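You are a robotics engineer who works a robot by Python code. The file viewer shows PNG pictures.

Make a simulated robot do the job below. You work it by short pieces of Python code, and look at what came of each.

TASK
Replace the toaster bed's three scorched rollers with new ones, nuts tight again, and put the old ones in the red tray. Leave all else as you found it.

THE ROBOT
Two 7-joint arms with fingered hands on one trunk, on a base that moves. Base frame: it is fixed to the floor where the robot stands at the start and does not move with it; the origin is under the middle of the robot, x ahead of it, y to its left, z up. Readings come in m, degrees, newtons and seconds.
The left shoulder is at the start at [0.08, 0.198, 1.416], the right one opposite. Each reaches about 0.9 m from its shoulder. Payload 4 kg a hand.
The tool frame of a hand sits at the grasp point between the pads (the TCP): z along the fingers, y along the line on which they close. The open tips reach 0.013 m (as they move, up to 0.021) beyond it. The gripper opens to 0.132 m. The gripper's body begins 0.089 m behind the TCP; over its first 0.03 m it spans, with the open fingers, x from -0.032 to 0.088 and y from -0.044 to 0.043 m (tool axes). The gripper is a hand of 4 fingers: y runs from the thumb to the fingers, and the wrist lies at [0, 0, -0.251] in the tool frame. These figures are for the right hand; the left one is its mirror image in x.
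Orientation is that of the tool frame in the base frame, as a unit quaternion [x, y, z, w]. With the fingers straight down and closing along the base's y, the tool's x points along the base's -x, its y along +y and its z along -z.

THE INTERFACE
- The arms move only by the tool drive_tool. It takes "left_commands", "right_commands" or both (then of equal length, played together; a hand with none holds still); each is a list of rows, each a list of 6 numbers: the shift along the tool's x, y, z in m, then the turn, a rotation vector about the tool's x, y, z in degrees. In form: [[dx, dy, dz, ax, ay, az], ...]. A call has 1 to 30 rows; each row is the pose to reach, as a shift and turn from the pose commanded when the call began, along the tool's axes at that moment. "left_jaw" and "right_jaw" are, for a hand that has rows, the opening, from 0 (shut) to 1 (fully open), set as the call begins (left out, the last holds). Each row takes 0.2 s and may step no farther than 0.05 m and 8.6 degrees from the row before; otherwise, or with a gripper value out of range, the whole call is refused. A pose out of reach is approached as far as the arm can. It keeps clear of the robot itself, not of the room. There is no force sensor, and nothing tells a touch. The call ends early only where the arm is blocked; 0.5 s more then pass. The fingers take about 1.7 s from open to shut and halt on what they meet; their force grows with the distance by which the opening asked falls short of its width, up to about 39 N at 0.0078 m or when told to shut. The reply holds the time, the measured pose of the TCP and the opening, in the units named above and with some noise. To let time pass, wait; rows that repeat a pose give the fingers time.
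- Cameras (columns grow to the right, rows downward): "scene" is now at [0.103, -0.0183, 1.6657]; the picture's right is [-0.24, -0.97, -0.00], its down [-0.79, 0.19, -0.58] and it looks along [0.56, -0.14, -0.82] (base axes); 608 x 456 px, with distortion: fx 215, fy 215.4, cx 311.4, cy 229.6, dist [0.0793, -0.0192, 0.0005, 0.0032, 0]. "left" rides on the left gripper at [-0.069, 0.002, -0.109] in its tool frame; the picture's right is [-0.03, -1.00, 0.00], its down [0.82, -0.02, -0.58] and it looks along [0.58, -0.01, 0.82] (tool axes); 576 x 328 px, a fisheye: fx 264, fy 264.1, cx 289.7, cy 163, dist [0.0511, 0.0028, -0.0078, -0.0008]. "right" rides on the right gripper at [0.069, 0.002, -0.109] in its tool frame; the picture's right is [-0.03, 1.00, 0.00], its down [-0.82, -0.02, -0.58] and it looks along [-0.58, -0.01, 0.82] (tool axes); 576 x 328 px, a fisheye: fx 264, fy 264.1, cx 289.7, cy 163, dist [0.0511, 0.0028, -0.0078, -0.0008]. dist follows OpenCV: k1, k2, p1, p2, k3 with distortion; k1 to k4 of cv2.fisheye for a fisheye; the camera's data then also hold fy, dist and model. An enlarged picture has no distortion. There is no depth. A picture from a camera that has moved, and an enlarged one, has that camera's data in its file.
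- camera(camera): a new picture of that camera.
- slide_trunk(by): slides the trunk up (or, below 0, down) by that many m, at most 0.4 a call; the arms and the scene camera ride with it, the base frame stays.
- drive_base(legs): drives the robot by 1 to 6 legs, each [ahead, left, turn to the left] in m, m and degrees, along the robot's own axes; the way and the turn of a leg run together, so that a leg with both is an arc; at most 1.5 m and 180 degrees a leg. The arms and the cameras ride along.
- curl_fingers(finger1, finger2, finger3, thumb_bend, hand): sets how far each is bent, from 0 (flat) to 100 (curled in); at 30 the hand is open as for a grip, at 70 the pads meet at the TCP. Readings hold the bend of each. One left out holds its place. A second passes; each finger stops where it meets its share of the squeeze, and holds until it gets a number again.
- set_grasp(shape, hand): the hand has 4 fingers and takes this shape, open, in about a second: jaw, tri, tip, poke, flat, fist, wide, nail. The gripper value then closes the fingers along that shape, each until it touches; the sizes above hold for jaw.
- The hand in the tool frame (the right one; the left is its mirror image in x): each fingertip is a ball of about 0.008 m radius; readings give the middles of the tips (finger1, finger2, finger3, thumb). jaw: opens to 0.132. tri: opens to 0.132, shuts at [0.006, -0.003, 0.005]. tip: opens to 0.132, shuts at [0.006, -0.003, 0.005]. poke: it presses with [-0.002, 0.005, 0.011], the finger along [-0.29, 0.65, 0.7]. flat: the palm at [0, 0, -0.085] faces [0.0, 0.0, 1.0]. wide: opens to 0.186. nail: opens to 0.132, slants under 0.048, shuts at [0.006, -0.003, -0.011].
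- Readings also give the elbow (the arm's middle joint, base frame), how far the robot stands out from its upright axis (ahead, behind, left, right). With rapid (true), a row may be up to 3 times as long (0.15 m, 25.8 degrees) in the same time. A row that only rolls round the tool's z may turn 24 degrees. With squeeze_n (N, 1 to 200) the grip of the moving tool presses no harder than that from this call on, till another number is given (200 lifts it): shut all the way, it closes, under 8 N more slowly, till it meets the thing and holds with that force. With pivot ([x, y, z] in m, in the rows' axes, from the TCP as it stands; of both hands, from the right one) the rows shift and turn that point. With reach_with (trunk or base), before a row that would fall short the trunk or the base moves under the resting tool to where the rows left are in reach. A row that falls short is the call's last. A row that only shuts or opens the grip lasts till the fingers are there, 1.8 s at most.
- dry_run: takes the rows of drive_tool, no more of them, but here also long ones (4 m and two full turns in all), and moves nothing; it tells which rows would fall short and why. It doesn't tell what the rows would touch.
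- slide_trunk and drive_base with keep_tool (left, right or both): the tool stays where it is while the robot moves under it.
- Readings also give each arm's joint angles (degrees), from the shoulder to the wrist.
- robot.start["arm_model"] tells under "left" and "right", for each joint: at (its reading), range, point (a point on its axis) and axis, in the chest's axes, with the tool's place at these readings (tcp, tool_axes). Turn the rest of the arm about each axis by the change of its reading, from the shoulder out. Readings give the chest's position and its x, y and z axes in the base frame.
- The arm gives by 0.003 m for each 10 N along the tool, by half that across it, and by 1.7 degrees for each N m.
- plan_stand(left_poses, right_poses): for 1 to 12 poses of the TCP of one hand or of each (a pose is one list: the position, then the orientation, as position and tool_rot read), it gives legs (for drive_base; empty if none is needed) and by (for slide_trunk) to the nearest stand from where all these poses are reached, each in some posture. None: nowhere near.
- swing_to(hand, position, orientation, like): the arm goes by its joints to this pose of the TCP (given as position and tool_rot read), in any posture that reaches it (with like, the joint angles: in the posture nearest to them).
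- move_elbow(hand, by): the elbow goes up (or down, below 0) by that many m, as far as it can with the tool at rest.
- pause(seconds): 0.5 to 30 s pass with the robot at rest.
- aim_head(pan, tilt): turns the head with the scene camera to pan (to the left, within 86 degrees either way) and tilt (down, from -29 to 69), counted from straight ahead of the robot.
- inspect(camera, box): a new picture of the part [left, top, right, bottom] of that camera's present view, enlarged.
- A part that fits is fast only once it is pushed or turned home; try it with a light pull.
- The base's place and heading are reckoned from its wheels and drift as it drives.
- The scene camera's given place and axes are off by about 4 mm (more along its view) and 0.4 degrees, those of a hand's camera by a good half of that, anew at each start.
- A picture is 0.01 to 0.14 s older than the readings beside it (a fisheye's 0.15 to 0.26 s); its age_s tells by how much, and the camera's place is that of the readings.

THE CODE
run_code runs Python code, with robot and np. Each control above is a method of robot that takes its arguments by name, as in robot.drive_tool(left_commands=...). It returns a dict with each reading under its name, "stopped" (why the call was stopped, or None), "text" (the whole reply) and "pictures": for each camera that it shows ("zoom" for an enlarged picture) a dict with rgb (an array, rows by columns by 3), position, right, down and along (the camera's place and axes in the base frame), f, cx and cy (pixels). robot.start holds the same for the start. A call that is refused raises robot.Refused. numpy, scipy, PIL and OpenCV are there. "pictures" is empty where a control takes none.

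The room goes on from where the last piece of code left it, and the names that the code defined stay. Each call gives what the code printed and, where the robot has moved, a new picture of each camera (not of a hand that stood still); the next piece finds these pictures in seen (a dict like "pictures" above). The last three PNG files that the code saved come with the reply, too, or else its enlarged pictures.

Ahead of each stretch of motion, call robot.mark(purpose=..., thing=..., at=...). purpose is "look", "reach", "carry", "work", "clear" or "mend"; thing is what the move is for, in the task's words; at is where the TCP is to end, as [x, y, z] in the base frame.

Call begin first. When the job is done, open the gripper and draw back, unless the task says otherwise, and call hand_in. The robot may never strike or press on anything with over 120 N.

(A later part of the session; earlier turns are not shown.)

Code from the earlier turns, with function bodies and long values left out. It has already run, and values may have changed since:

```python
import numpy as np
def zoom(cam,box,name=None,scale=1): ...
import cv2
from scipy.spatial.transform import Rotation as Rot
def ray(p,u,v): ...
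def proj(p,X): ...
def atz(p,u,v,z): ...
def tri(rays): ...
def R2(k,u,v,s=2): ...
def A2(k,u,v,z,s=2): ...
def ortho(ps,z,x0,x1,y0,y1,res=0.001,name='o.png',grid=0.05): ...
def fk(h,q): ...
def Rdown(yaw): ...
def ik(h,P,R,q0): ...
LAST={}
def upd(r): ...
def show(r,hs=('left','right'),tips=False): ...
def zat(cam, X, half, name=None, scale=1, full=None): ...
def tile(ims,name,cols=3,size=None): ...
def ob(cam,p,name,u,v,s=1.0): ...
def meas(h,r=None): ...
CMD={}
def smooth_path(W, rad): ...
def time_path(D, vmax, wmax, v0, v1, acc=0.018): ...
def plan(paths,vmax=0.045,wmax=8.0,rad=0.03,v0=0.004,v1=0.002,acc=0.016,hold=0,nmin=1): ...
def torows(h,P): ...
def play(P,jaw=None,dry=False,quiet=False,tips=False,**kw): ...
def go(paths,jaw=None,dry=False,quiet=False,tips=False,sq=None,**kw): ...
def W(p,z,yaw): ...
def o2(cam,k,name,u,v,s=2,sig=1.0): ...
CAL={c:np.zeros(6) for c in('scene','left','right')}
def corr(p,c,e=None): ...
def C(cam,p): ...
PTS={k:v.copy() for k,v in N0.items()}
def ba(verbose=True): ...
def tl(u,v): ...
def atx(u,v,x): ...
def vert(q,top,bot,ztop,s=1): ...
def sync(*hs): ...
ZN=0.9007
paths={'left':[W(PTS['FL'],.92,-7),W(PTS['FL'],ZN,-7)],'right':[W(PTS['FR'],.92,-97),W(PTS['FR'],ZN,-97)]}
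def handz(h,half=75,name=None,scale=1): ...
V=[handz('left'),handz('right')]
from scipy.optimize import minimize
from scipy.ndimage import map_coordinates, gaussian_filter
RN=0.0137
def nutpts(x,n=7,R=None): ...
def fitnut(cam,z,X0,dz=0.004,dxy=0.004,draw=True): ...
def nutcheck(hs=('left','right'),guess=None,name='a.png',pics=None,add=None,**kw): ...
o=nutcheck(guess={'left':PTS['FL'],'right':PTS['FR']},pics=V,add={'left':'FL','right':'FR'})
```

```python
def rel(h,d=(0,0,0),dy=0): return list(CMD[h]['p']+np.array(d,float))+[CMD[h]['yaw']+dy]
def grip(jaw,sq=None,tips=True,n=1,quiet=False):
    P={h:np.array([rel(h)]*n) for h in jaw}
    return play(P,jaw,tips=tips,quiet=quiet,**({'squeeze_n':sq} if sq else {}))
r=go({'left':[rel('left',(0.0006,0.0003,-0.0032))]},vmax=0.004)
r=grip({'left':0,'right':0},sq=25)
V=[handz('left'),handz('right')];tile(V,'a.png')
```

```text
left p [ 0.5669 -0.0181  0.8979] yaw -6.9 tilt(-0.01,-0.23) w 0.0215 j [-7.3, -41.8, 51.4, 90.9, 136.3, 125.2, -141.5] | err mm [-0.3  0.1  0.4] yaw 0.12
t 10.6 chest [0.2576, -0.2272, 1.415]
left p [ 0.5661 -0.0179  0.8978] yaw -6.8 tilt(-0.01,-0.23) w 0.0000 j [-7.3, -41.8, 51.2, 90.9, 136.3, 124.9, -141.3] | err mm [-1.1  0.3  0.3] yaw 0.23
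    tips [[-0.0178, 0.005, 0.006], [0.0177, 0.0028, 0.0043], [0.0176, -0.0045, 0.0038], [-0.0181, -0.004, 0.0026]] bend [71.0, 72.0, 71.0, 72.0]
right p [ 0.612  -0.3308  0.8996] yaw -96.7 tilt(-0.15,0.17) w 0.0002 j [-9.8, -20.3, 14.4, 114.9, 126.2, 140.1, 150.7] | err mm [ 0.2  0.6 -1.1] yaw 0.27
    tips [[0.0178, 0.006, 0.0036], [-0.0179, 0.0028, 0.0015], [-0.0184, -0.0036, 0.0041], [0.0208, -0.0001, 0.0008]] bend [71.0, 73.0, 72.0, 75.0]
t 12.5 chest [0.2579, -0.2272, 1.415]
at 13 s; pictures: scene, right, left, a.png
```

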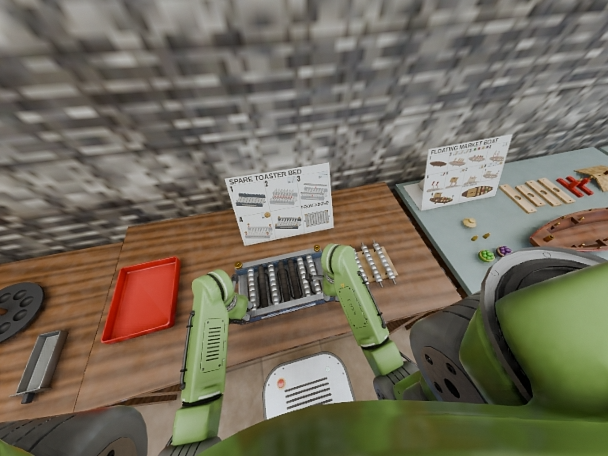

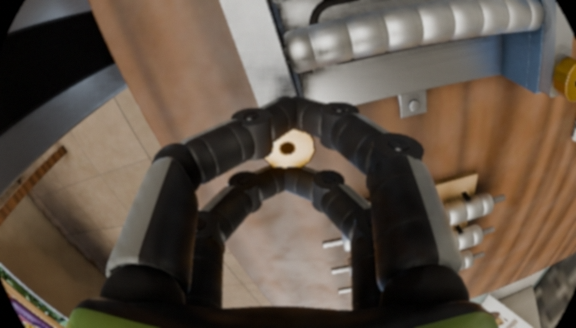

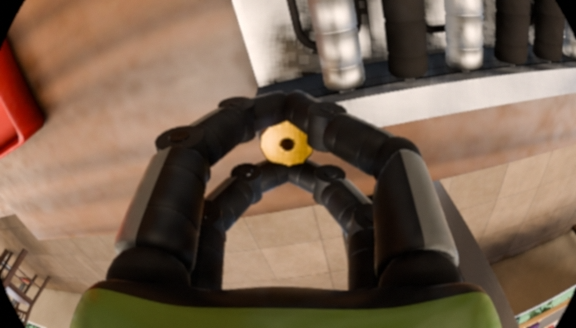

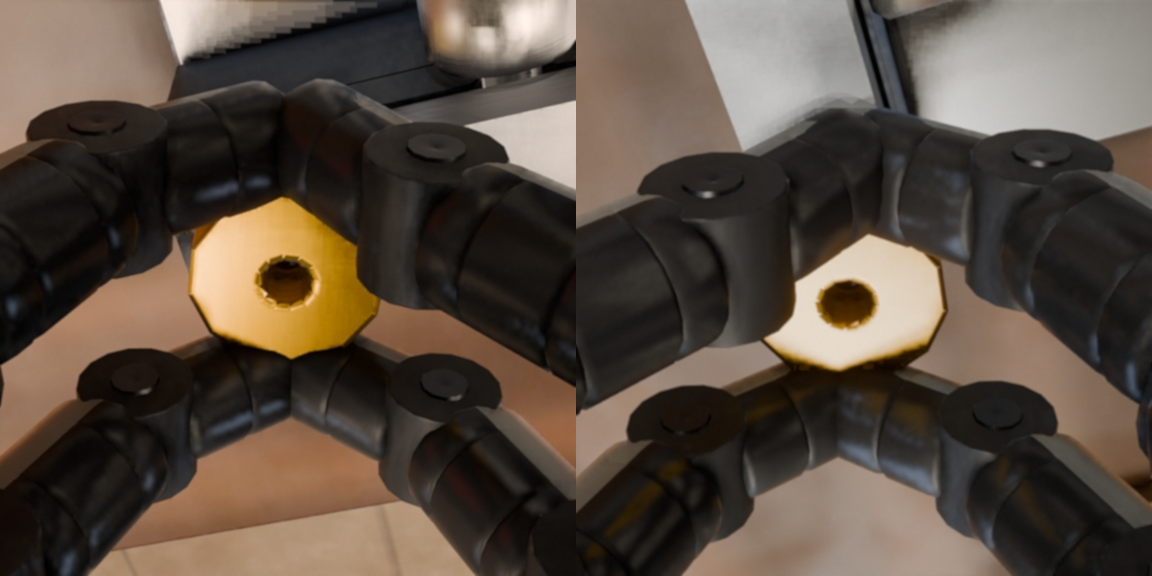

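```python
for h,n,z,uv in(('left','FL',V[0],(287,282)),('right','FR',V[1],(847-576,303))):
    p,y,R=meas(h);X=atz(C(h,z),*uv,PTS[n][2]);print(h,X,np.round(R.inv().apply(X-p)*1000,1))
    oo,d=ray(C(h,z),*uv);t=((PTS[n]-oo)[:2]@d[:2])/(d[:2]@d[:2]);print('  z if on stud axis',oo+t*d)
V=[handz('left',40),handz('right',40)];tile(V,'a.png')
print(LAST)
```

```text
left [ 0.569  -0.0186  0.8982] [-3.  -0.4 -0.4]
  z if on stud axis [ 0.567  -0.0184  0.8948]
right [ 0.6119 -0.3305  0.8983] [ 0.3 -0.1  1.3]
  z if on stud axis [ 0.6118 -0.3313  0.897 ]
{'stopped': None, 'time_s': 12.5, 'left_position': [0.5661, -0.0179, 0.8978], 'left_tool_rot': [0.059, 0.998, -0.002, 0.0], 'left_gripper_width': 0.0, 'left_shape': 'jaw', 'left_bend': [71.0, 72.0, 71.0, 72.0], 'left_fingertips': [[-0.0178, 0.005, 0.006], [0.0177, 0.0028, 0.0043], [0.0176, -0.0045, 0.0038], [-0.0181, -0.004, 0.0026]], 'left_joint angles': [-7.3, -41.8, 51.2, 90.9, 136.3, 124.9, -141.3], 'left_elbow': [0.2604, -0.021, 1.1318], 'right_position': [0.612, -0.3308, 0.8996], 'right_tool_rot': [0.747, 0.664, 0.0, -0.002], 'right_gripper_width': 0.0002, 'right_shape': 'tri', 'right_bend': [71.0, 73.0, 72.0, 75.0], 'right_fingertips': [[0.0178, 0.006, 0.0036], [-0.0179, 0.0028, 0.0015], [-0.0184, -0.0036, 0.0041], [0.0208, -0.0001, 0.0008]], 'right_joint angles': [-9.8, -20.3, 14.4, 114.9, 126.2, 140.1, 150.7], 'right_elbow': [0.3273, -0.4241, 1.0883], 'trunk travel left (down, up)': [-0.825, 0.015], 'robot x, y, heading': [0.2558, -0.2312, 8.0], 'stands out': [0.431, 0.275, 0.275, 0.276], 'chest position': [0.2579, -0.2272, 1.415], 'chest axes': [[0.9901, 0.1407, -0.001], [-0.1407, 0.9901, 0.0], [0.001, 0.0001, 1.0]], 'head pan, tilt': [-13.8, 54.7], "left joints allow a turn about the tool's z of": [30.0, -320.0], "right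 joints allow a turn about the tool's z of": [20.0, -340.0]}
at 13 s; pictures: a.png
```

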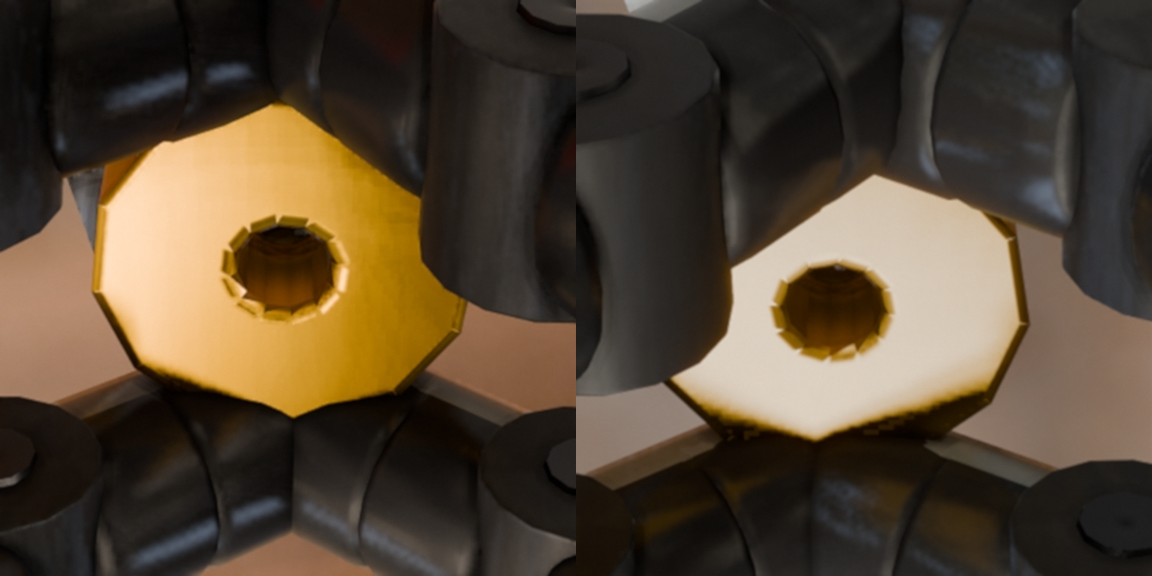

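```python
def turn(d,step=20.,dz=None,first=6.,jaw=None,quiet=False,tips=False,**kw):
    # d: {hand: degrees, + = counter-clockwise seen from above}; eased roll about the tool axis
    m=max(abs(x) for x in d.values());S=np.linspace(0,m,400);mid=(S[1:]+S[:-1])/2
    v=np.minimum(step,np.minimum(np.sqrt(first**2*.25+2*8*mid),np.sqrt(9+2*10*(m-mid))));T=np.r_[0,np.cumsum(np.diff(S)/v)]
    n=int(np.ceil(T[-1]));fr=np.interp(np.arange(1,n+1)/n*T[-1],T,S)/m
    P={h:np.array([rel(h,(0,0,f*(dz or {}).get(h,0)),f*d[h]) for f in fr]) for h in d}
    return play(P,jaw,quiet=quiet,tips=tips,**kw)
robot.mark(purpose='work',thing='front nuts',at=[float(x) for x in CMD['right']['p']])
r=turn({'left':45,'right':45},step=12,tips=True)
V=[handz('left',50),handz('right',50)];tile(V,'a.png')
```

```text
left p [ 0.566  -0.0184  0.898 ] yaw 37.7 tilt(-0.37,0.36) w 0.0000 j [-7.7, -38.3, 45.6, 94.7, 134.0, 128.1, -98.4] | err mm [-1.2 -0.2  0.5] yaw -0.30
    tips [[-0.0188, 0.0029, 0.005], [0.0181, 0.0019, 0.0029], [0.0185, -0.0036, 0.0041], [-0.0196, -0.0019, 0.0019]] bend [72.0, 73.0, 72.0, 73.0]
right p [ 0.6125 -0.3311  0.8998] yaw -52.2 tilt(0.05,0.10) w 0.0002 j [-9.9, -23.0, 19.3, 112.0, 127.1, 138.6, 107.4] | err mm [ 0.7  0.3 -0.9] yaw -0.21
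    tips [[0.0178, 0.006, 0.0036], [-0.0179, 0.0028, 0.0015], [-0.0184, -0.0036, 0.0041], [0.0216, 0.0017, 0.0008]] bend [71.0, 73.0, 72.0, 75.0]
t 14.0 chest [0.2579, -0.2276, 1.415]
at 14 s; pictures: scene, right, left, a.png
```

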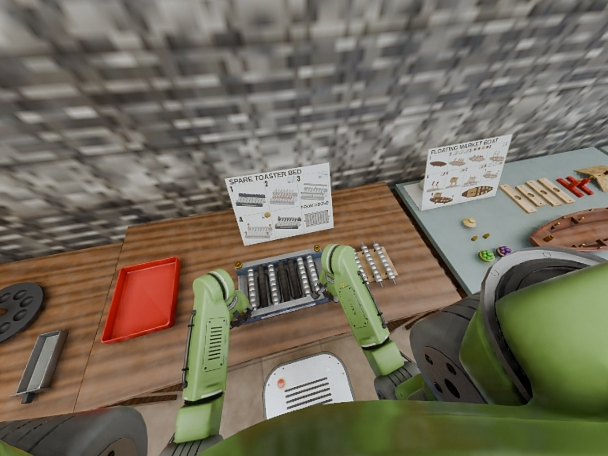

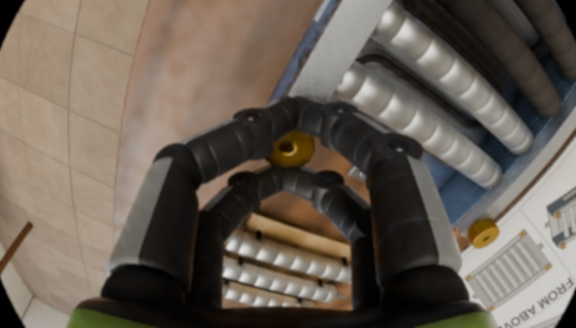

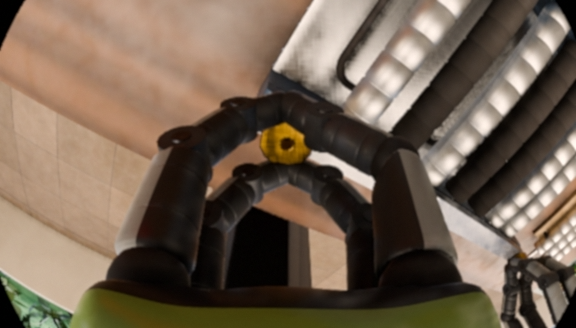

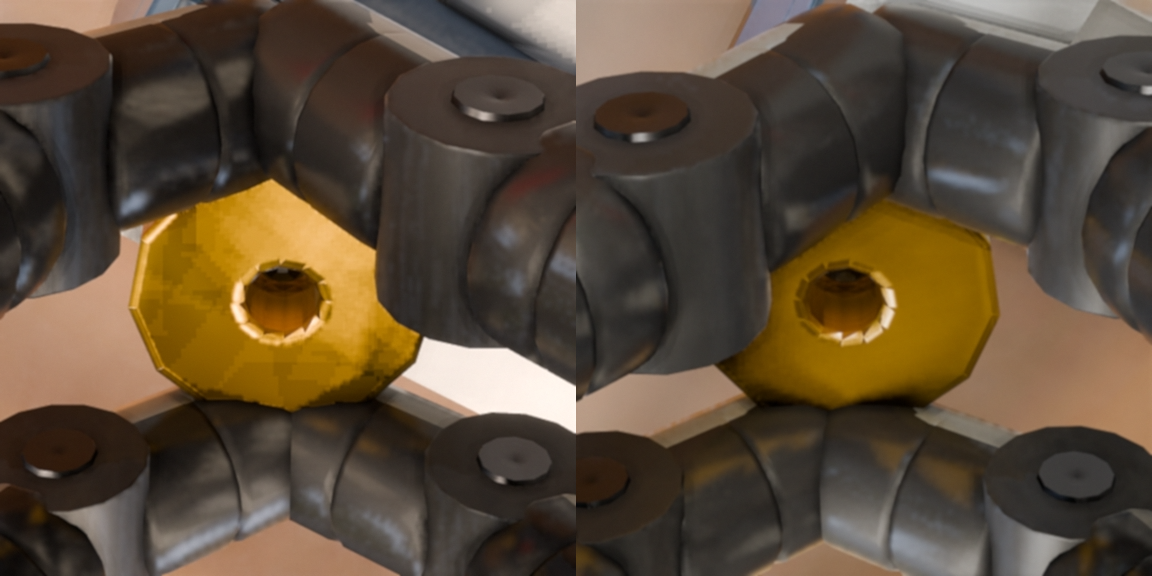

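```python
ob('left',V[0],'FL',282.5,303);ob('right',V[1],'FR',270,303)
s=ba()
for h,n,z,uv in(('left','FL',V[0],(282.5,303)),('right','FR',V[1],(270,303))):
    p,y,R=meas(h);X=atz(C(h,z),*uv,PTS[n][2]);print(h,X,np.round(R.inv().apply(X-p)*1000,1))
    pf,Rf,_=fk(h,LAST[h+'_joint angles']);print('  fk',np.array(LAST['chest position'])+np.array(LAST['chest axes']).T@pf,p)
```

```text
cost 11.844180669002752 n 18
scene [ 2.1  0.9 -0.4] [-0.38  0.27 -0.11]
left [ 0.9  1.9 -2.5] [ 0.16 -0.03  0.02]
right [ 1.1  0.6 -0. ] [ 0.18  0.28 -0.02]
BL [0.7546 0.0088 0.8984] sd mm [0.7 0.5 0.8]
BR [ 0.7997 -0.3039  0.8984] sd mm [0.6 0.5 0.8]
FL [ 0.567  -0.0184  0.8985] sd mm [0.5 0.4 0.7]
FR [ 0.6121 -0.3311  0.8986] sd mm [0.3 0.4 0.7]
lugL [0.6559 0.0275 0.8238] sd mm [0.6 0.8 1.9]
lugR [ 0.7107 -0.3497  0.8238] sd mm [0.6 0.8 1.9]
res [('r', 'FR', 0.5), ('r', 'BR', 0.5), ('s', 'FR', 0.1), ('s', 'BR', 0.3), ('s', 'BL', 0.3), ('l', 'BL', 0.5), ('l', 'BR', 0.8), ('r', 'FR', 1.2), ('r', 'BR', 1.1), ('l', 'FL', 0.2), ('l', 'lugL', 0.3), ('r', 'lugR', 1.2), ('s', 'BL', 0.1), ('s', 'BR', 0.8), ('l', 'FL', 1.0), ('r', 'FR', 0.1), ('l', 'FL', 0.5), ('r', 'FR', 0.5)]
left [ 0.5664 -0.0186  0.8985] [-0.2 -0.4 -0.6]
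  fk [ 0.5655 -0.0176  0.8983] [ 0.566  -0.0184  0.898 ]
right [ 0.6126 -0.3309  0.8986] [0.1 0.2 1.2]
  fk [ 0.6113 -0.3308  0.901 ] [ 0.6125 -0.3311  0.8998]
at 14 s; pictures: none, as the robot has not moved
```

```python
OFF={'left':0.018,'right':-0.018}
def tcp_for(h,c,yaw,off=None):
    off=OFF[h] if off is None else off;a=np.radians(yaw)
    return np.array(c[:2])+off*np.array([np.cos(a),np.sin(a)])
def arc(h,c,yaws,zs,offs=None):
    zs=np.broadcast_to(zs,len(yaws));offs=np.broadcast_to(OFF[h] if offs is None else offs,len(yaws))
    return np.array([list(tcp_for(h,c,y,o))+[z,y] for y,z,o in zip(yaws,zs,offs)])
def ease(m,step=20.,a0=8,a1=10):
    m=abs(m);S=np.linspace(0,m,400);mid=(S[1:]+S[:-1])/2
    v=np.minimum(step,np.minimum(np.sqrt(9+2*a0*mid),np.sqrt(9+2*a1*(m-mid))));T=np.r_[0,np.cumsum(np.diff(S)/v)]
    n=int(np.ceil(T[-1]));return np.interp(np.arange(1,n+1)/n*T[-1],T,S)/m
c=PTS['FL'][:2]+np.array([0.0005,0])
f=np.r_[0,ease(45,14)]
P={'left':arc('left',c,38-45*f,0.8975+0.002*f,OFF['left']*np.clip(f,0,1)**1.5)}
robot.mark(purpose='mend',thing='front left nut',at=[float(x) for x in P['left'][-1,:3]])
try: r=play(P,{'left':0.29},tips=True)
except robot.Refused as e: print('refused',e)
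V=[handz('left',60)];tile(V,'a.png')
```

```text
refused row 3 steps farther than a row can; nothing moved
at 14 s; pictures: scene, a.png
```

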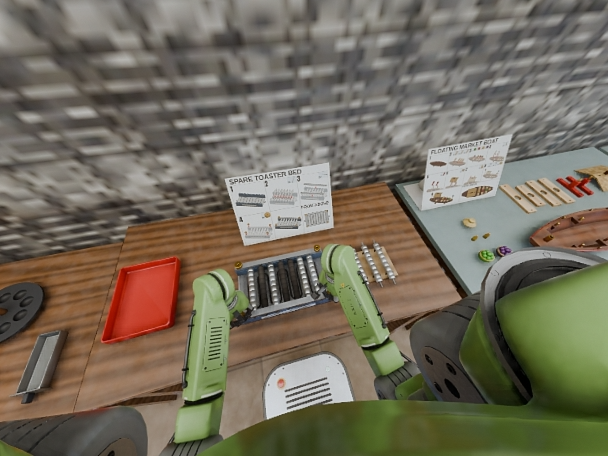

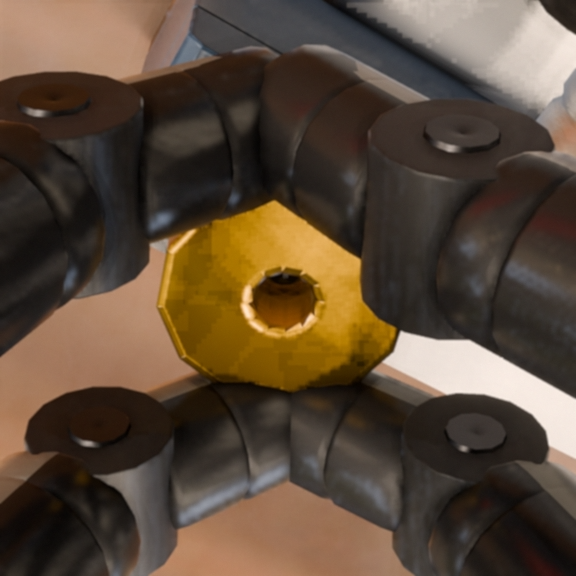

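```python
f=np.r_[0,ease(45,8.3)]
P={'left':arc('left',c,38-45*f,0.8975+0.002*f,OFF['left']*np.clip(f,0,1)**1.5)}
r=play(P,{'left':0.29},tips=True)
V=[handz('left',70)];tile(V,'a.png')
```

```text
left p [ 0.5859 -0.0222  0.901 ] yaw -7.1 tilt(-0.46,-0.09) w 0.0397 j [-8.0, -38.1, 52.3, 87.0, 135.1, 126.7, -142.1] | err mm [ 0.6 -1.6  1.5] yaw -0.11
    tips [[-0.0179, 0.0264, 0.0053], [0.0186, 0.0275, 0.0053], [0.0181, -0.0271, 0.0042], [-0.0183, -0.0279, 0.0044]] bend [59.0, 58.0, 58.0, 58.0]
t 16.5 chest [0.258, -0.2296, 1.4153]
at 16 s; pictures: scene, left, a.png
```

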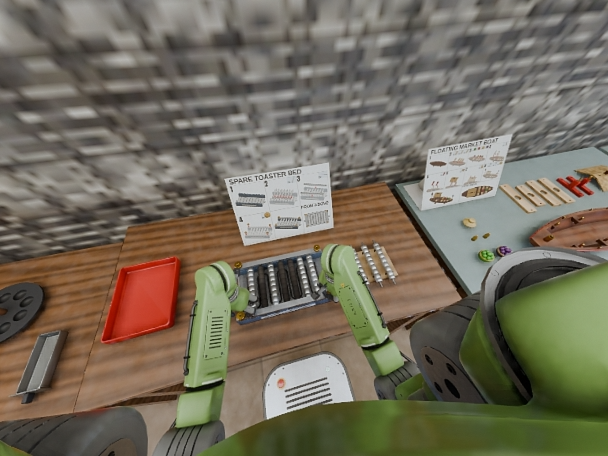

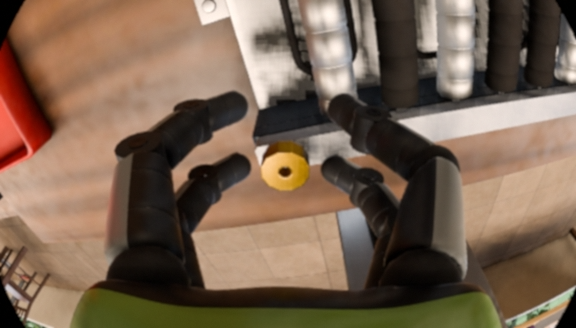

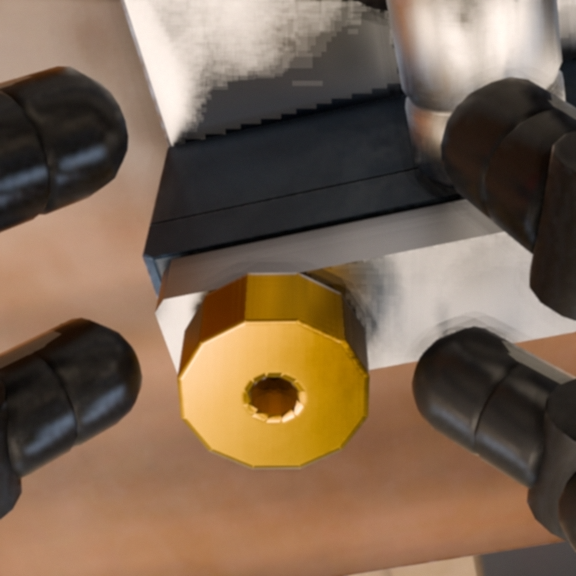

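```python
ob('left',V[0],'FL',273.5,398)
p,y,R=meas('left');X=atz(C('left',V[0]),273.5,398,PTS['FL'][2]);print(X,np.round(R.inv().apply(X-p)*1000,1))
robot.mark(purpose='work',thing='front nuts',at=[float(x) for x in CMD['left']['p']])
r=grip({'left':0},sq=200)
V=[handz('left',70)];tile(V,'a.png')
```

```text
[ 0.5683 -0.0192  0.8985] [17.8  0.8  2.6]
left p [ 0.5856 -0.0205  0.9004] yaw -6.9 tilt(-0.35,-0.09) w 0.0073 j [-8.0, -38.1, 52.0, 87.1, 135.4, 126.4, -141.7] | err mm [0.3 0.1 0.9] yaw 0.12
    tips [[-0.0177, 0.0054, 0.0036], [0.0185, 0.0189, 0.0053], [0.0178, -0.0178, 0.005], [-0.0182, -0.004, 0.0032]] bend [72.0, 64.0, 65.0, 72.0]
t 21.6 chest [0.258, -0.2294, 1.4153]
at 22 s; pictures: scene, left, a.png
```

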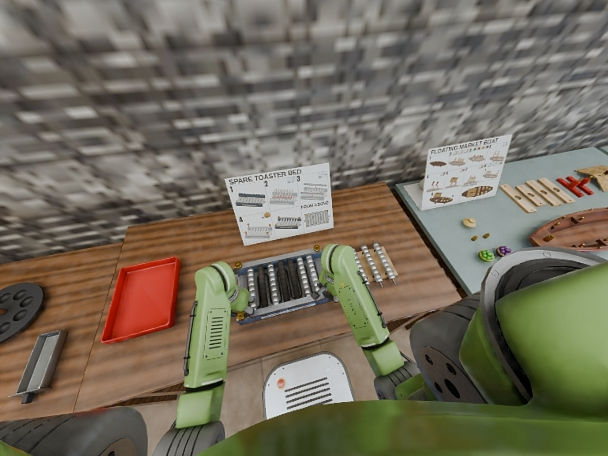

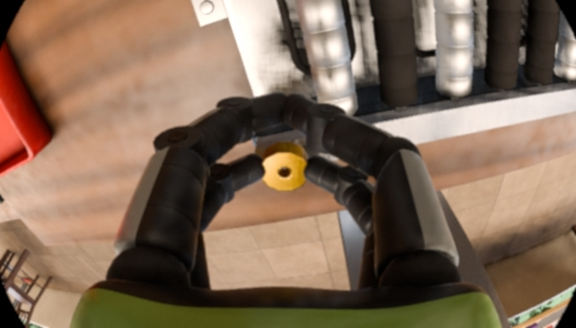

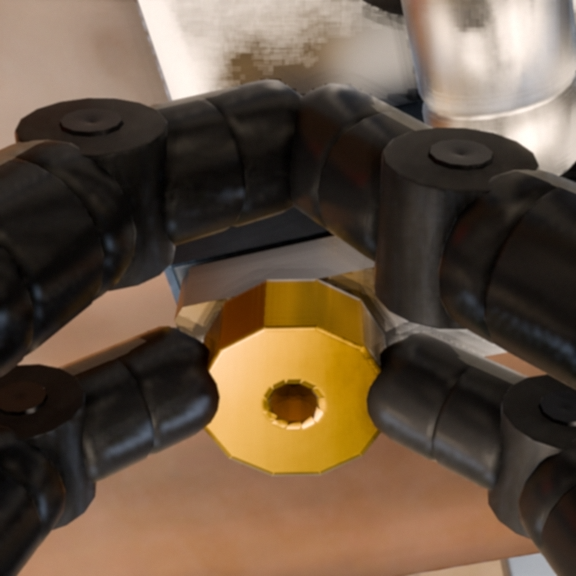

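```python
cL=tcp_for('left',CMD['left']['p'],CMD['left']['yaw'],-OFF['left']);print(cL)
f=ease(45,8.3)
r=play({'left':arc('left',cL,-7+45*f,0.8995)},tips=True)
V=[handz('left',70)];tile(V,'a.png')
```

```text
[ 0.5675 -0.0184]
left p [ 0.5821 -0.0066  0.9014] yaw 38.3 tilt(0.22,0.08) w 0.0074 j [-5.1, -35.9, 46.2, 92.4, 134.0, 128.4, -100.7] | err mm [0.5 0.8 1.9] yaw 0.28
    tips [[-0.0177, 0.0054, 0.0036], [0.0185, 0.0189, 0.0053], [0.0178, -0.0178, 0.005], [-0.0182, -0.004, 0.0032]] bend [72.0, 64.0, 65.0, 72.0]
t 25.5 chest [0.2581, -0.2285, 1.415]
at 26 s; pictures: scene, left, a.png
```

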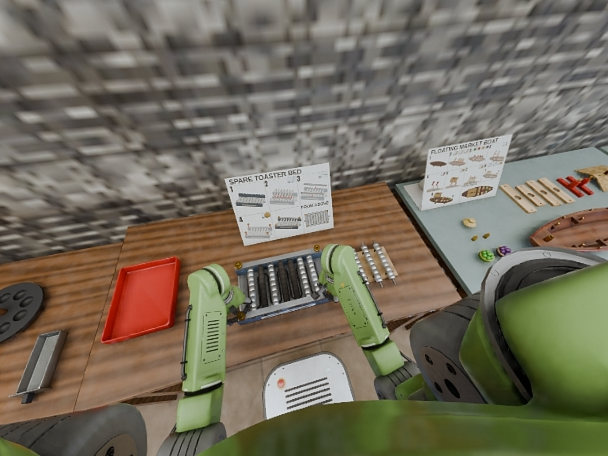

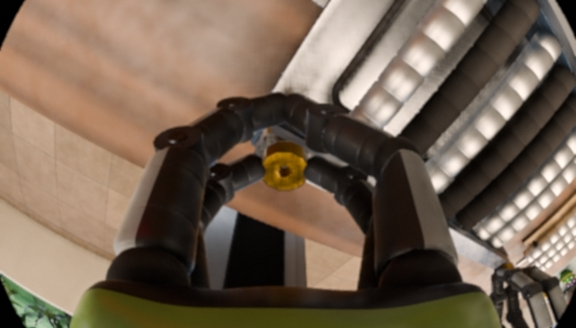

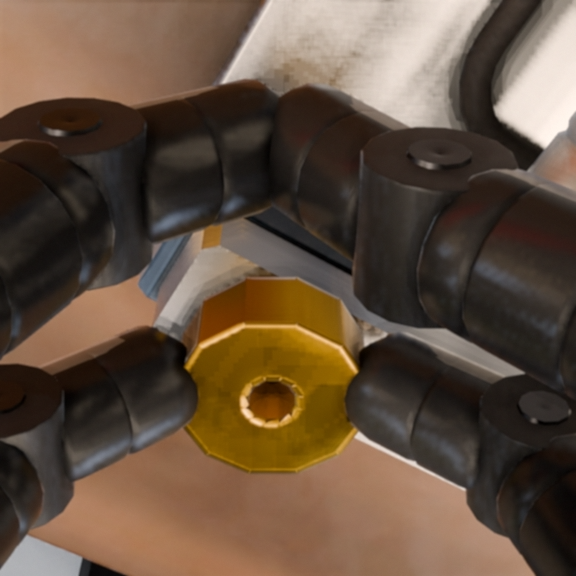

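```python
f=ease(255,14)
cR=CMD['right']['p'][:2].copy()
P={'left':arc('left',cL,38+255*f,0.8995+0.0008*f),'right':arc('right',cR,-52+255*f,CMD['right']['p'][2]+0.0005*f,0.0)}
play(P,dry=True)
r=play(P,tips=True,rapid=True)
V=[handz('left',70),handz('right',70)];tile(V,'a.png')
```

```text
20 rows: every row is in reach
left fingertips at the last pose, as now bent (base frame): [[0.586, -0.05, 0.898], [0.585, -0.012, 0.897], [0.551, -0.026, 0.898], [0.578, -0.054, 0.899]]
right fingertips at the last pose, as now bent (base frame): [[0.631, -0.329, 0.897], [0.596, -0.34, 0.899], [0.594, -0.334, 0.897], [0.63, -0.324, 0.9]]
left p [ 0.5724 -0.0365  0.9016] yaw -66.9 tilt(-0.32,-0.06) w 0.0076 j [-11.2, -18.5, 13.2, 114.7, 125.1, 141.5, 151.3] | err mm [-2.1 -1.5  1.3] yaw 0.10
    tips [[-0.0177, 0.0054, 0.0036], [0.0184, 0.0178, 0.0042], [0.0178, -0.0178, 0.005], [-0.0182, -0.004, 0.0032]] bend [72.0, 64.0, 65.0, 72.0]
right p [ 0.6102 -0.3316  0.9011] yaw -156.8 tilt(-0.05,0.22) w 0.0002 j [-9.8, -41.8, 52.4, 90.1, 136.1, 125.6, -139.4] | err mm [-1.6 -0.2 -0.1] yaw 0.18
    tips [[0.0185, 0.0064, 0.0051], [-0.0179, 0.0028, 0.0015], [-0.0184, -0.0036, 0.0041], [0.0216, 0.0017, 0.0008]] bend [71.0, 73.0, 72.0, 75.0]
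t 32.5 chest [0.2568, -0.2285, 1.4163]
at 33 s; pictures: scene, right, left, a.png
```

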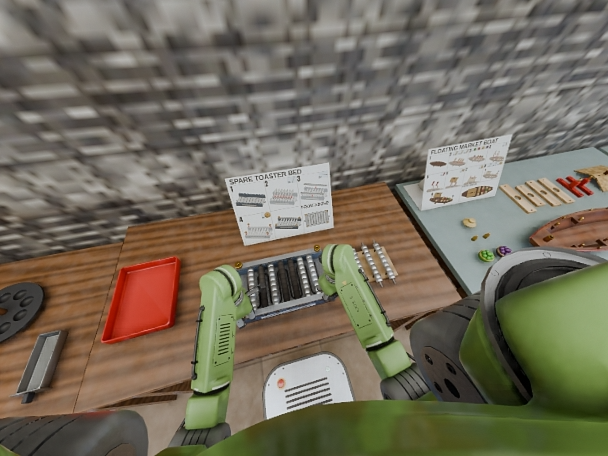

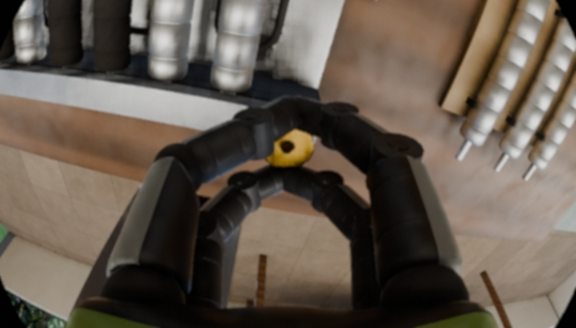

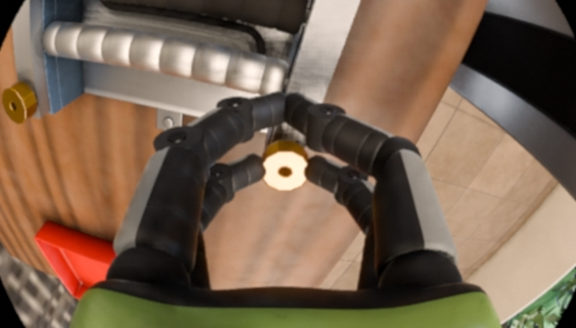

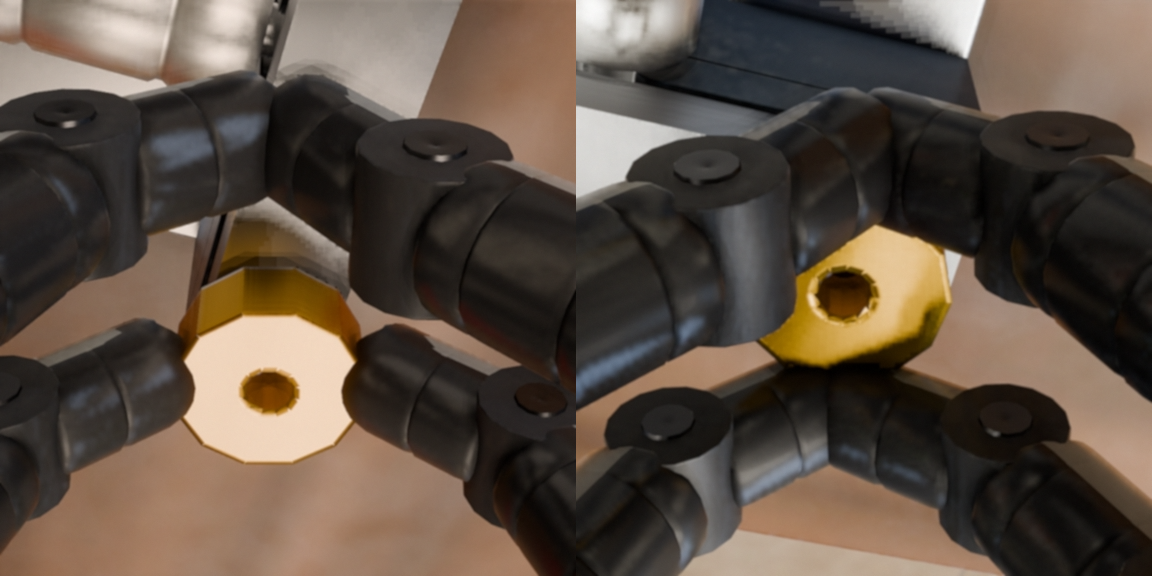

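```python
for h,n,z,uv in(('left','FL',V[0],(269,391)),('right','FR',V[1],(843-576,295))):
    p,y,R=meas(h);X=atz(C(h,z),*uv,PTS[n][2]);print(h,X,np.round(R.inv().apply(X-p)*1000,1))
    oo,d=ray(C(h,z),*uv);t=((PTS[n]-oo)[:2]@d[:2])/(d[:2]@d[:2]);print('  z if on stud axis',oo+t*d)
V2=[zat('left',PTS['FL']-[0,0,.005],35),zat('left',PTS['BL'],22),zat('scene',PTS['FL'],14),zat('scene',PTS['FR'],14)];tile(V2,'a.png',2)
```

```text
left [ 0.567  -0.02    0.8985] [17.3  1.5  3.1]
  z if on stud axis [ 0.5664 -0.0187  0.8966]
right [ 0.6105 -0.3307  0.8986] [ 0.6 -0.7  2.5]
  z if on stud axis [ 0.6117 -0.3302  0.9008]
at 36 s; pictures: a.png
```

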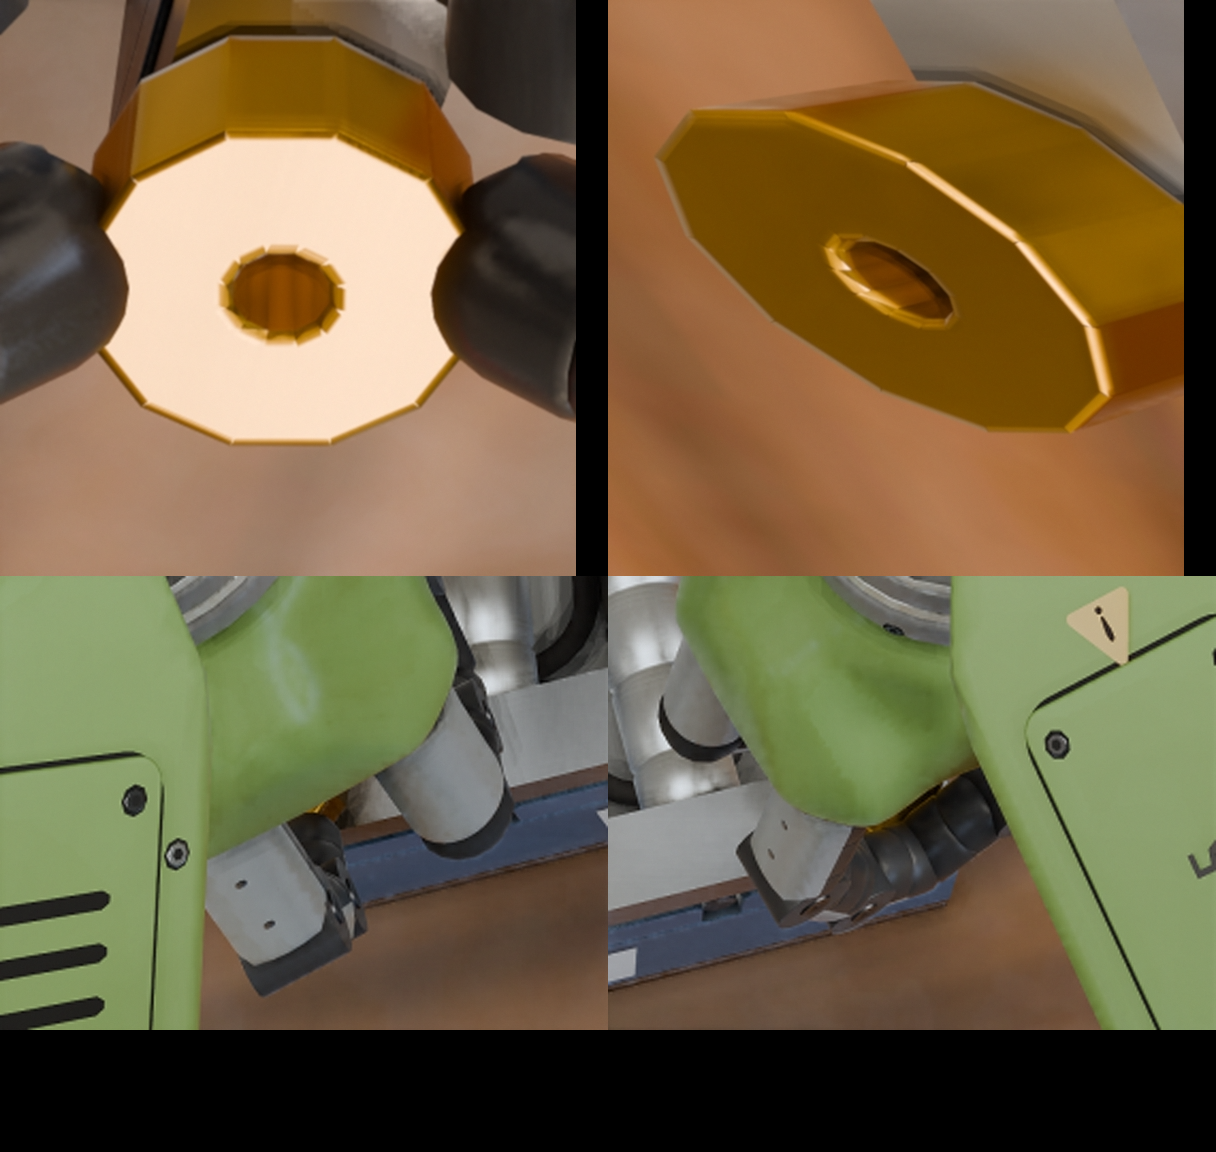

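```python
r=go({h:[rel(h,(0,0,0.004))] for h in('left','right')},vmax=0.003,tips=True)
V=[handz('left',70),handz('right',70)];tile(V,'a.png')
```

```text
left p [ 0.5731 -0.037   0.902 ] yaw -67.0 tilt(-0.44,-0.26) w 0.0076 j [-11.1, -18.8, 13.5, 114.9, 124.9, 142.0, 150.7] | err mm [-1.4 -2.  -2.3] yaw 0.00
    tips [[-0.0177, 0.0054, 0.0036], [0.0183, 0.0181, 0.0052], [0.0178, -0.0178, 0.005], [-0.0182, -0.004, 0.0032]] bend [72.0, 64.0, 65.0, 72.0]
right p [ 0.6123 -0.3302  0.9033] yaw -157.0 tilt(-0.38,0.16) w 0.0002 j [-9.9, -42.0, 52.7, 90.2, 135.7, 126.2, -139.4] | err mm [ 0.5  1.2 -1.9] yaw -0.04
    tips [[0.0185, 0.0064, 0.0051], [-0.0179, 0.0028, 0.0015], [-0.0184, -0.0036, 0.0041], [0.0199, 0.0024, 0.0009]] bend [71.0, 73.0, 72.0, 75.0]
t 38.6 chest [0.2582, -0.2274, 1.4142]
at 39 s; pictures: scene, a.png
```

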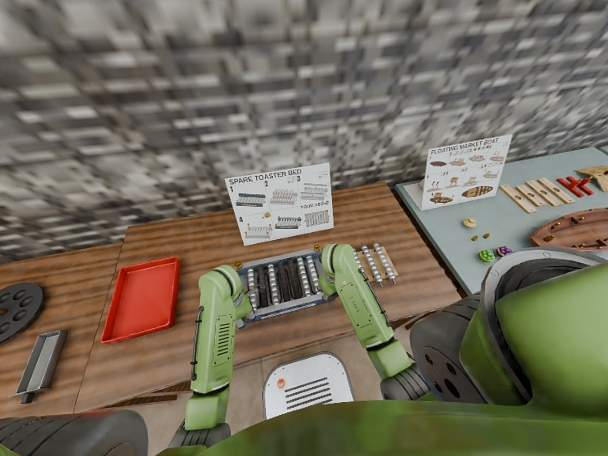

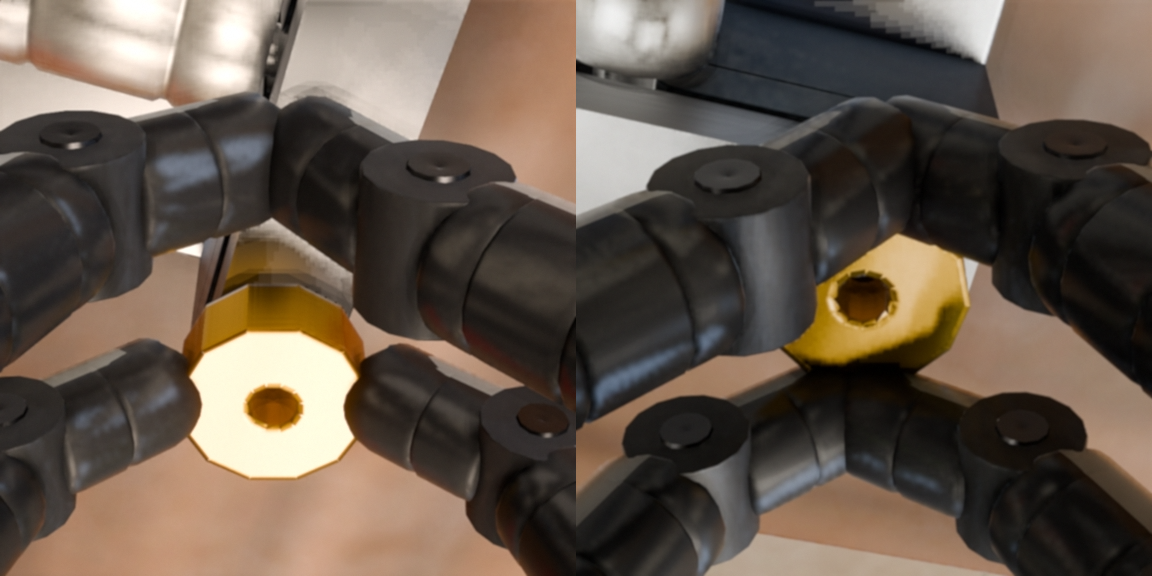

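```python
CEN={'left':cL.copy(),'right':PTS['FR'][:2].copy()}
def windback(y1,z1,jaw=0.27,step=22,off0=None,pre=1,quiet=False):
    m=max(abs(y1[h]-CMD[h]['yaw']) for h in y1);f=np.r_[np.zeros(pre),ease(m,step,10,10)];P={}
    for h in y1:
        y0=CMD[h]['yaw'];z0=CMD[h]['p'][2];o0=(off0 or {}).get(h,OFF[h]);g=np.clip(f*2.5,0,1)
        P[h]=arc(h,CEN[h],y0+(y1[h]-y0)*f,z0+(z1[h]-z0)*g,o0+(OFF[h]-o0)*g)
    return play(P,{h:jaw for h in y1},rapid=True,quiet=quiet)
def stroke(d,dz,step=16,quiet=False,tips=True):
    m=max(abs(x) for x in d.values());f=ease(m,step)
    P={h:arc(h,CEN[h],CMD[h]['yaw']+d[h]*f,CMD[h]['p'][2]+(dz[h] if isinstance(dz,dict) else dz)*f) for h in d}
    return play(P,rapid=True,quiet=quiet,tips=tips)
def handv(h,half=60):
    # enlarged view fixed in the hand, round the pinch
    c={'left':(285,168),'right':(288,172)}[h]
    return zoom(h,[c[0]-half,c[1]-half,c[0]+half,c[1]+half])
r=windback({'left':-7,'right':-97},{'left':0.9003,'right':0.9010},off0={'right':0.0},pre=2)
V=[handv('left'),handv('right')];tile(V,'a.png')
```

```text
left p [ 0.5848 -0.0218  0.9028] yaw -7.0 tilt(-0.24,-0.10) w 0.0357 j [-8.1, -38.5, 52.3, 87.6, 135.0, 126.8, -142.0] | err mm [-0.5 -1.2  2.5] yaw 0.00
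right p [ 0.6127 -0.3135  0.901 ] yaw -97.2 tilt(0.25,0.07) w 0.0367 j [-13.6, -18.4, 13.1, 114.6, 125.9, 140.3, 154.7] | err mm [-1.6 -0.2  0. ] yaw -0.22
t 45.9 chest [0.2566, -0.2268, 1.4159]
at 46 s; pictures: scene, right, left, a.png
```

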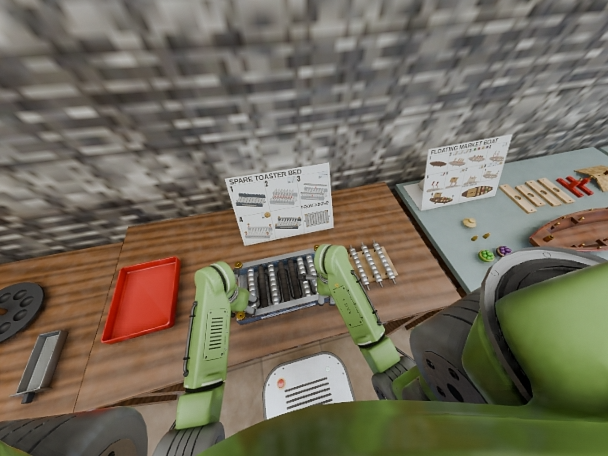

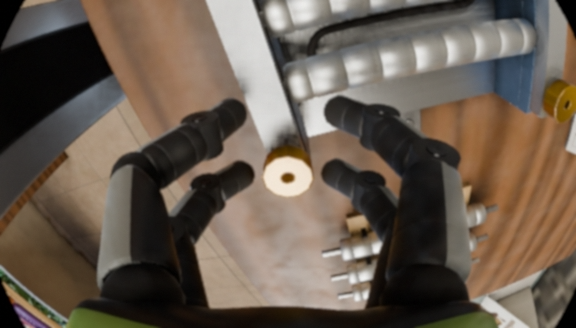

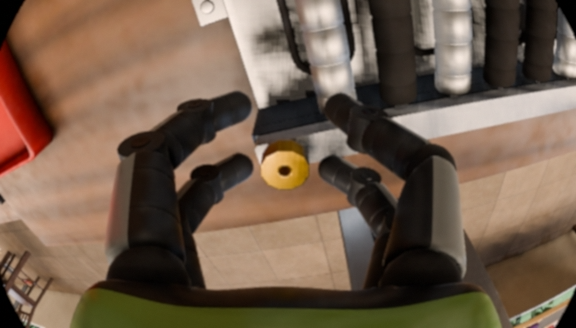

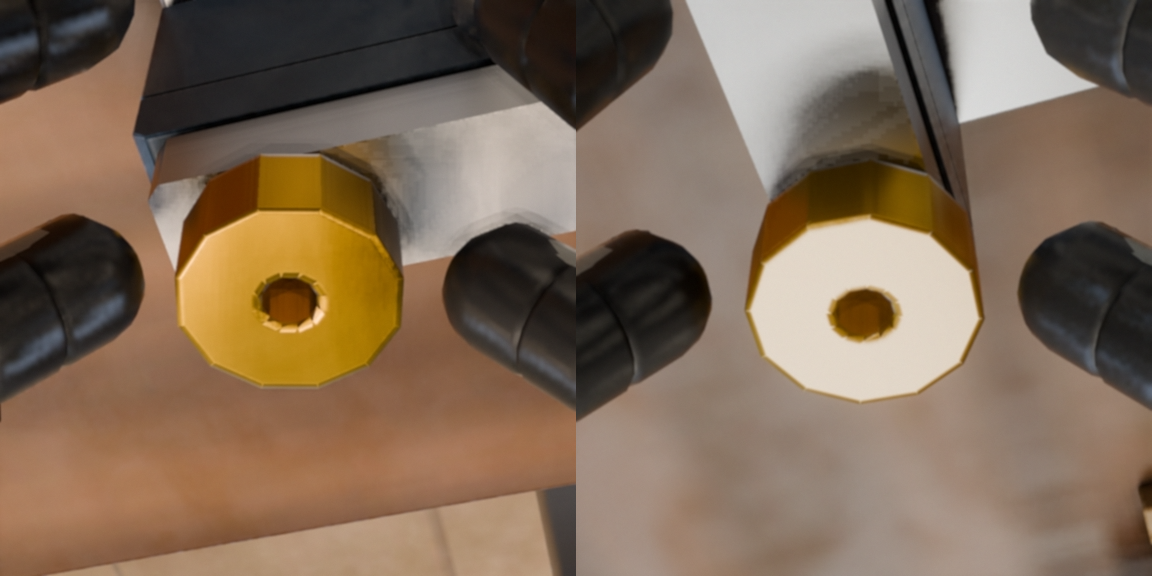

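```python
def intool(h,z,uv,zt):
    # point on the ray of pixel uv at tool depth zt, in tool axes (camera and hand are rigid, so reading noise drops out)
    q=C(h,z);o,d=ray(q,*uv);return q,o,d
MOUNT={}
def toolcam(h,z):
    # the camera of picture z expressed in the tool frame
    q=C(h,z);B=np.stack([q['right'],q['down'],q['along']],1);Bt,pt=MOUNT[h]
    Bc=Bt@Rot.from_rotvec(CAL[h][3:]).as_matrix()
    t=dict(z);t.update(position=pt+Bt@CAL[h][:3],right=Bc[:,0],down=Bc[:,1],along=Bc[:,2]);return t
for h in('left','right'):
    pic=robot.start['pictures'][h];R=Rot.from_quat(robot.start[h+'_tool_rot']).as_matrix();p=np.array(robot.start[h+'_position'])
    B=np.stack([pic['right'],pic['down'],pic['along']],1);MOUNT[h]=(R.T@B,R.T@(pic['position']-p));print(h,MOUNT[h])
for h,z,uv in(('left',V[0],(290,302)),('right',V[1],(865-576,314))):
    print(h,[atz(toolcam(h,z),*uv,zt)*1000 for zt in(0.001,0.003)])
r=stroke({'right':15},0,step=8,quiet=True)
r=grip({'left':0,'right':0})
r=stroke({'left':315,'right':315},0.001)
V=[handv('left'),handv('right')];tile(V,'a.png')
```

```text
left (array([[-0.0252,  0.8178,  0.5749],
       [-0.9997, -0.0206, -0.0146],
       [-0.0001, -0.5751,  0.818 ]]), array([-0.0684,  0.0015, -0.1088]))
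right (array([[-0.0266, -0.8163, -0.5771],
       [ 0.9997, -0.0211, -0.0161],
       [ 0.001 , -0.5773,  0.8165]]), array([ 0.0692,  0.0012, -0.1085]))
left [array([16.1016,  0.9315,  1.    ]), array([17.5968,  0.9375,  3.    ])]
right [array([-18.2717,  -0.2212,   1.    ]), array([-19.8544,  -0.2676,   3.    ])]
left p [ 0.5851 -0.0212  0.9012] yaw -6.9 tilt(-0.12,-0.11) w 0.0053 j [-8.1, -38.4, 52.0, 87.7, 135.2, 126.5, -141.6] | err mm [-0.2 -0.6  0.9] yaw 0.12
    tips [[-0.0187, 0.0059, 0.0051], [0.0182, 0.018, 0.0034], [0.0179, -0.017, 0.0044], [-0.0185, -0.0023, 0.0031]] bend [71.0, 64.0, 65.0, 71.0]
right p [ 0.6093 -0.3135  0.9013] yaw -82.1 tilt(0.15,0.17) w 0.0045 j [-13.9, -19.8, 14.5, 114.2, 126.4, 139.8, 140.5] | err mm [-0.3 -0.2  0.3] yaw -0.13
    tips [[0.0181, 0.0064, 0.0049], [-0.0181, 0.0201, 0.0041], [-0.0184, -0.0186, 0.0052], [0.0179, -0.003, 0.0042]] bend [71.0, 64.0, 64.0, 70.0]
t 52.0 chest [0.257, -0.2268, 1.4159]
left p [ 0.5784 -0.034   0.9022] yaw -51.7 tilt(-0.51,-0.01) w 0.0052 j [-10.7, -16.9, 11.5, 115.2, 124.1, 142.5, 165.1] | err mm [-0.1 -1.4  0.9] yaw 0.31
    tips [[-0.0187, 0.0059, 0.0051], [0.0182, 0.018, 0.0034], [0.0176, -0.0181, 0.004], [-0.0185, -0.0023, 0.0031]] bend [71.0, 64.0, 65.0, 71.0]
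right p [ 0.6236 -0.316   0.9008] yaw -126.7 tilt(0.05,0.15) w 0.0045 j [-12.5, -40.4, 55.2, 85.4, 136.4, 124.6, -166.4] | err mm [ 0.7  0.8 -1.2] yaw 0.34
    tips [[0.0181, 0.0064, 0.0049], [-0.0181, 0.0201, 0.0041], [-0.0184, -0.0186, 0.0052], [0.0179, -0.003, 0.0042]] bend [71.0, 64.0, 64.0, 70.0]
t 56.7 chest [0.2586, -0.2288, 1.4154]
at 57 s; pictures: scene, right, left, a.png
```

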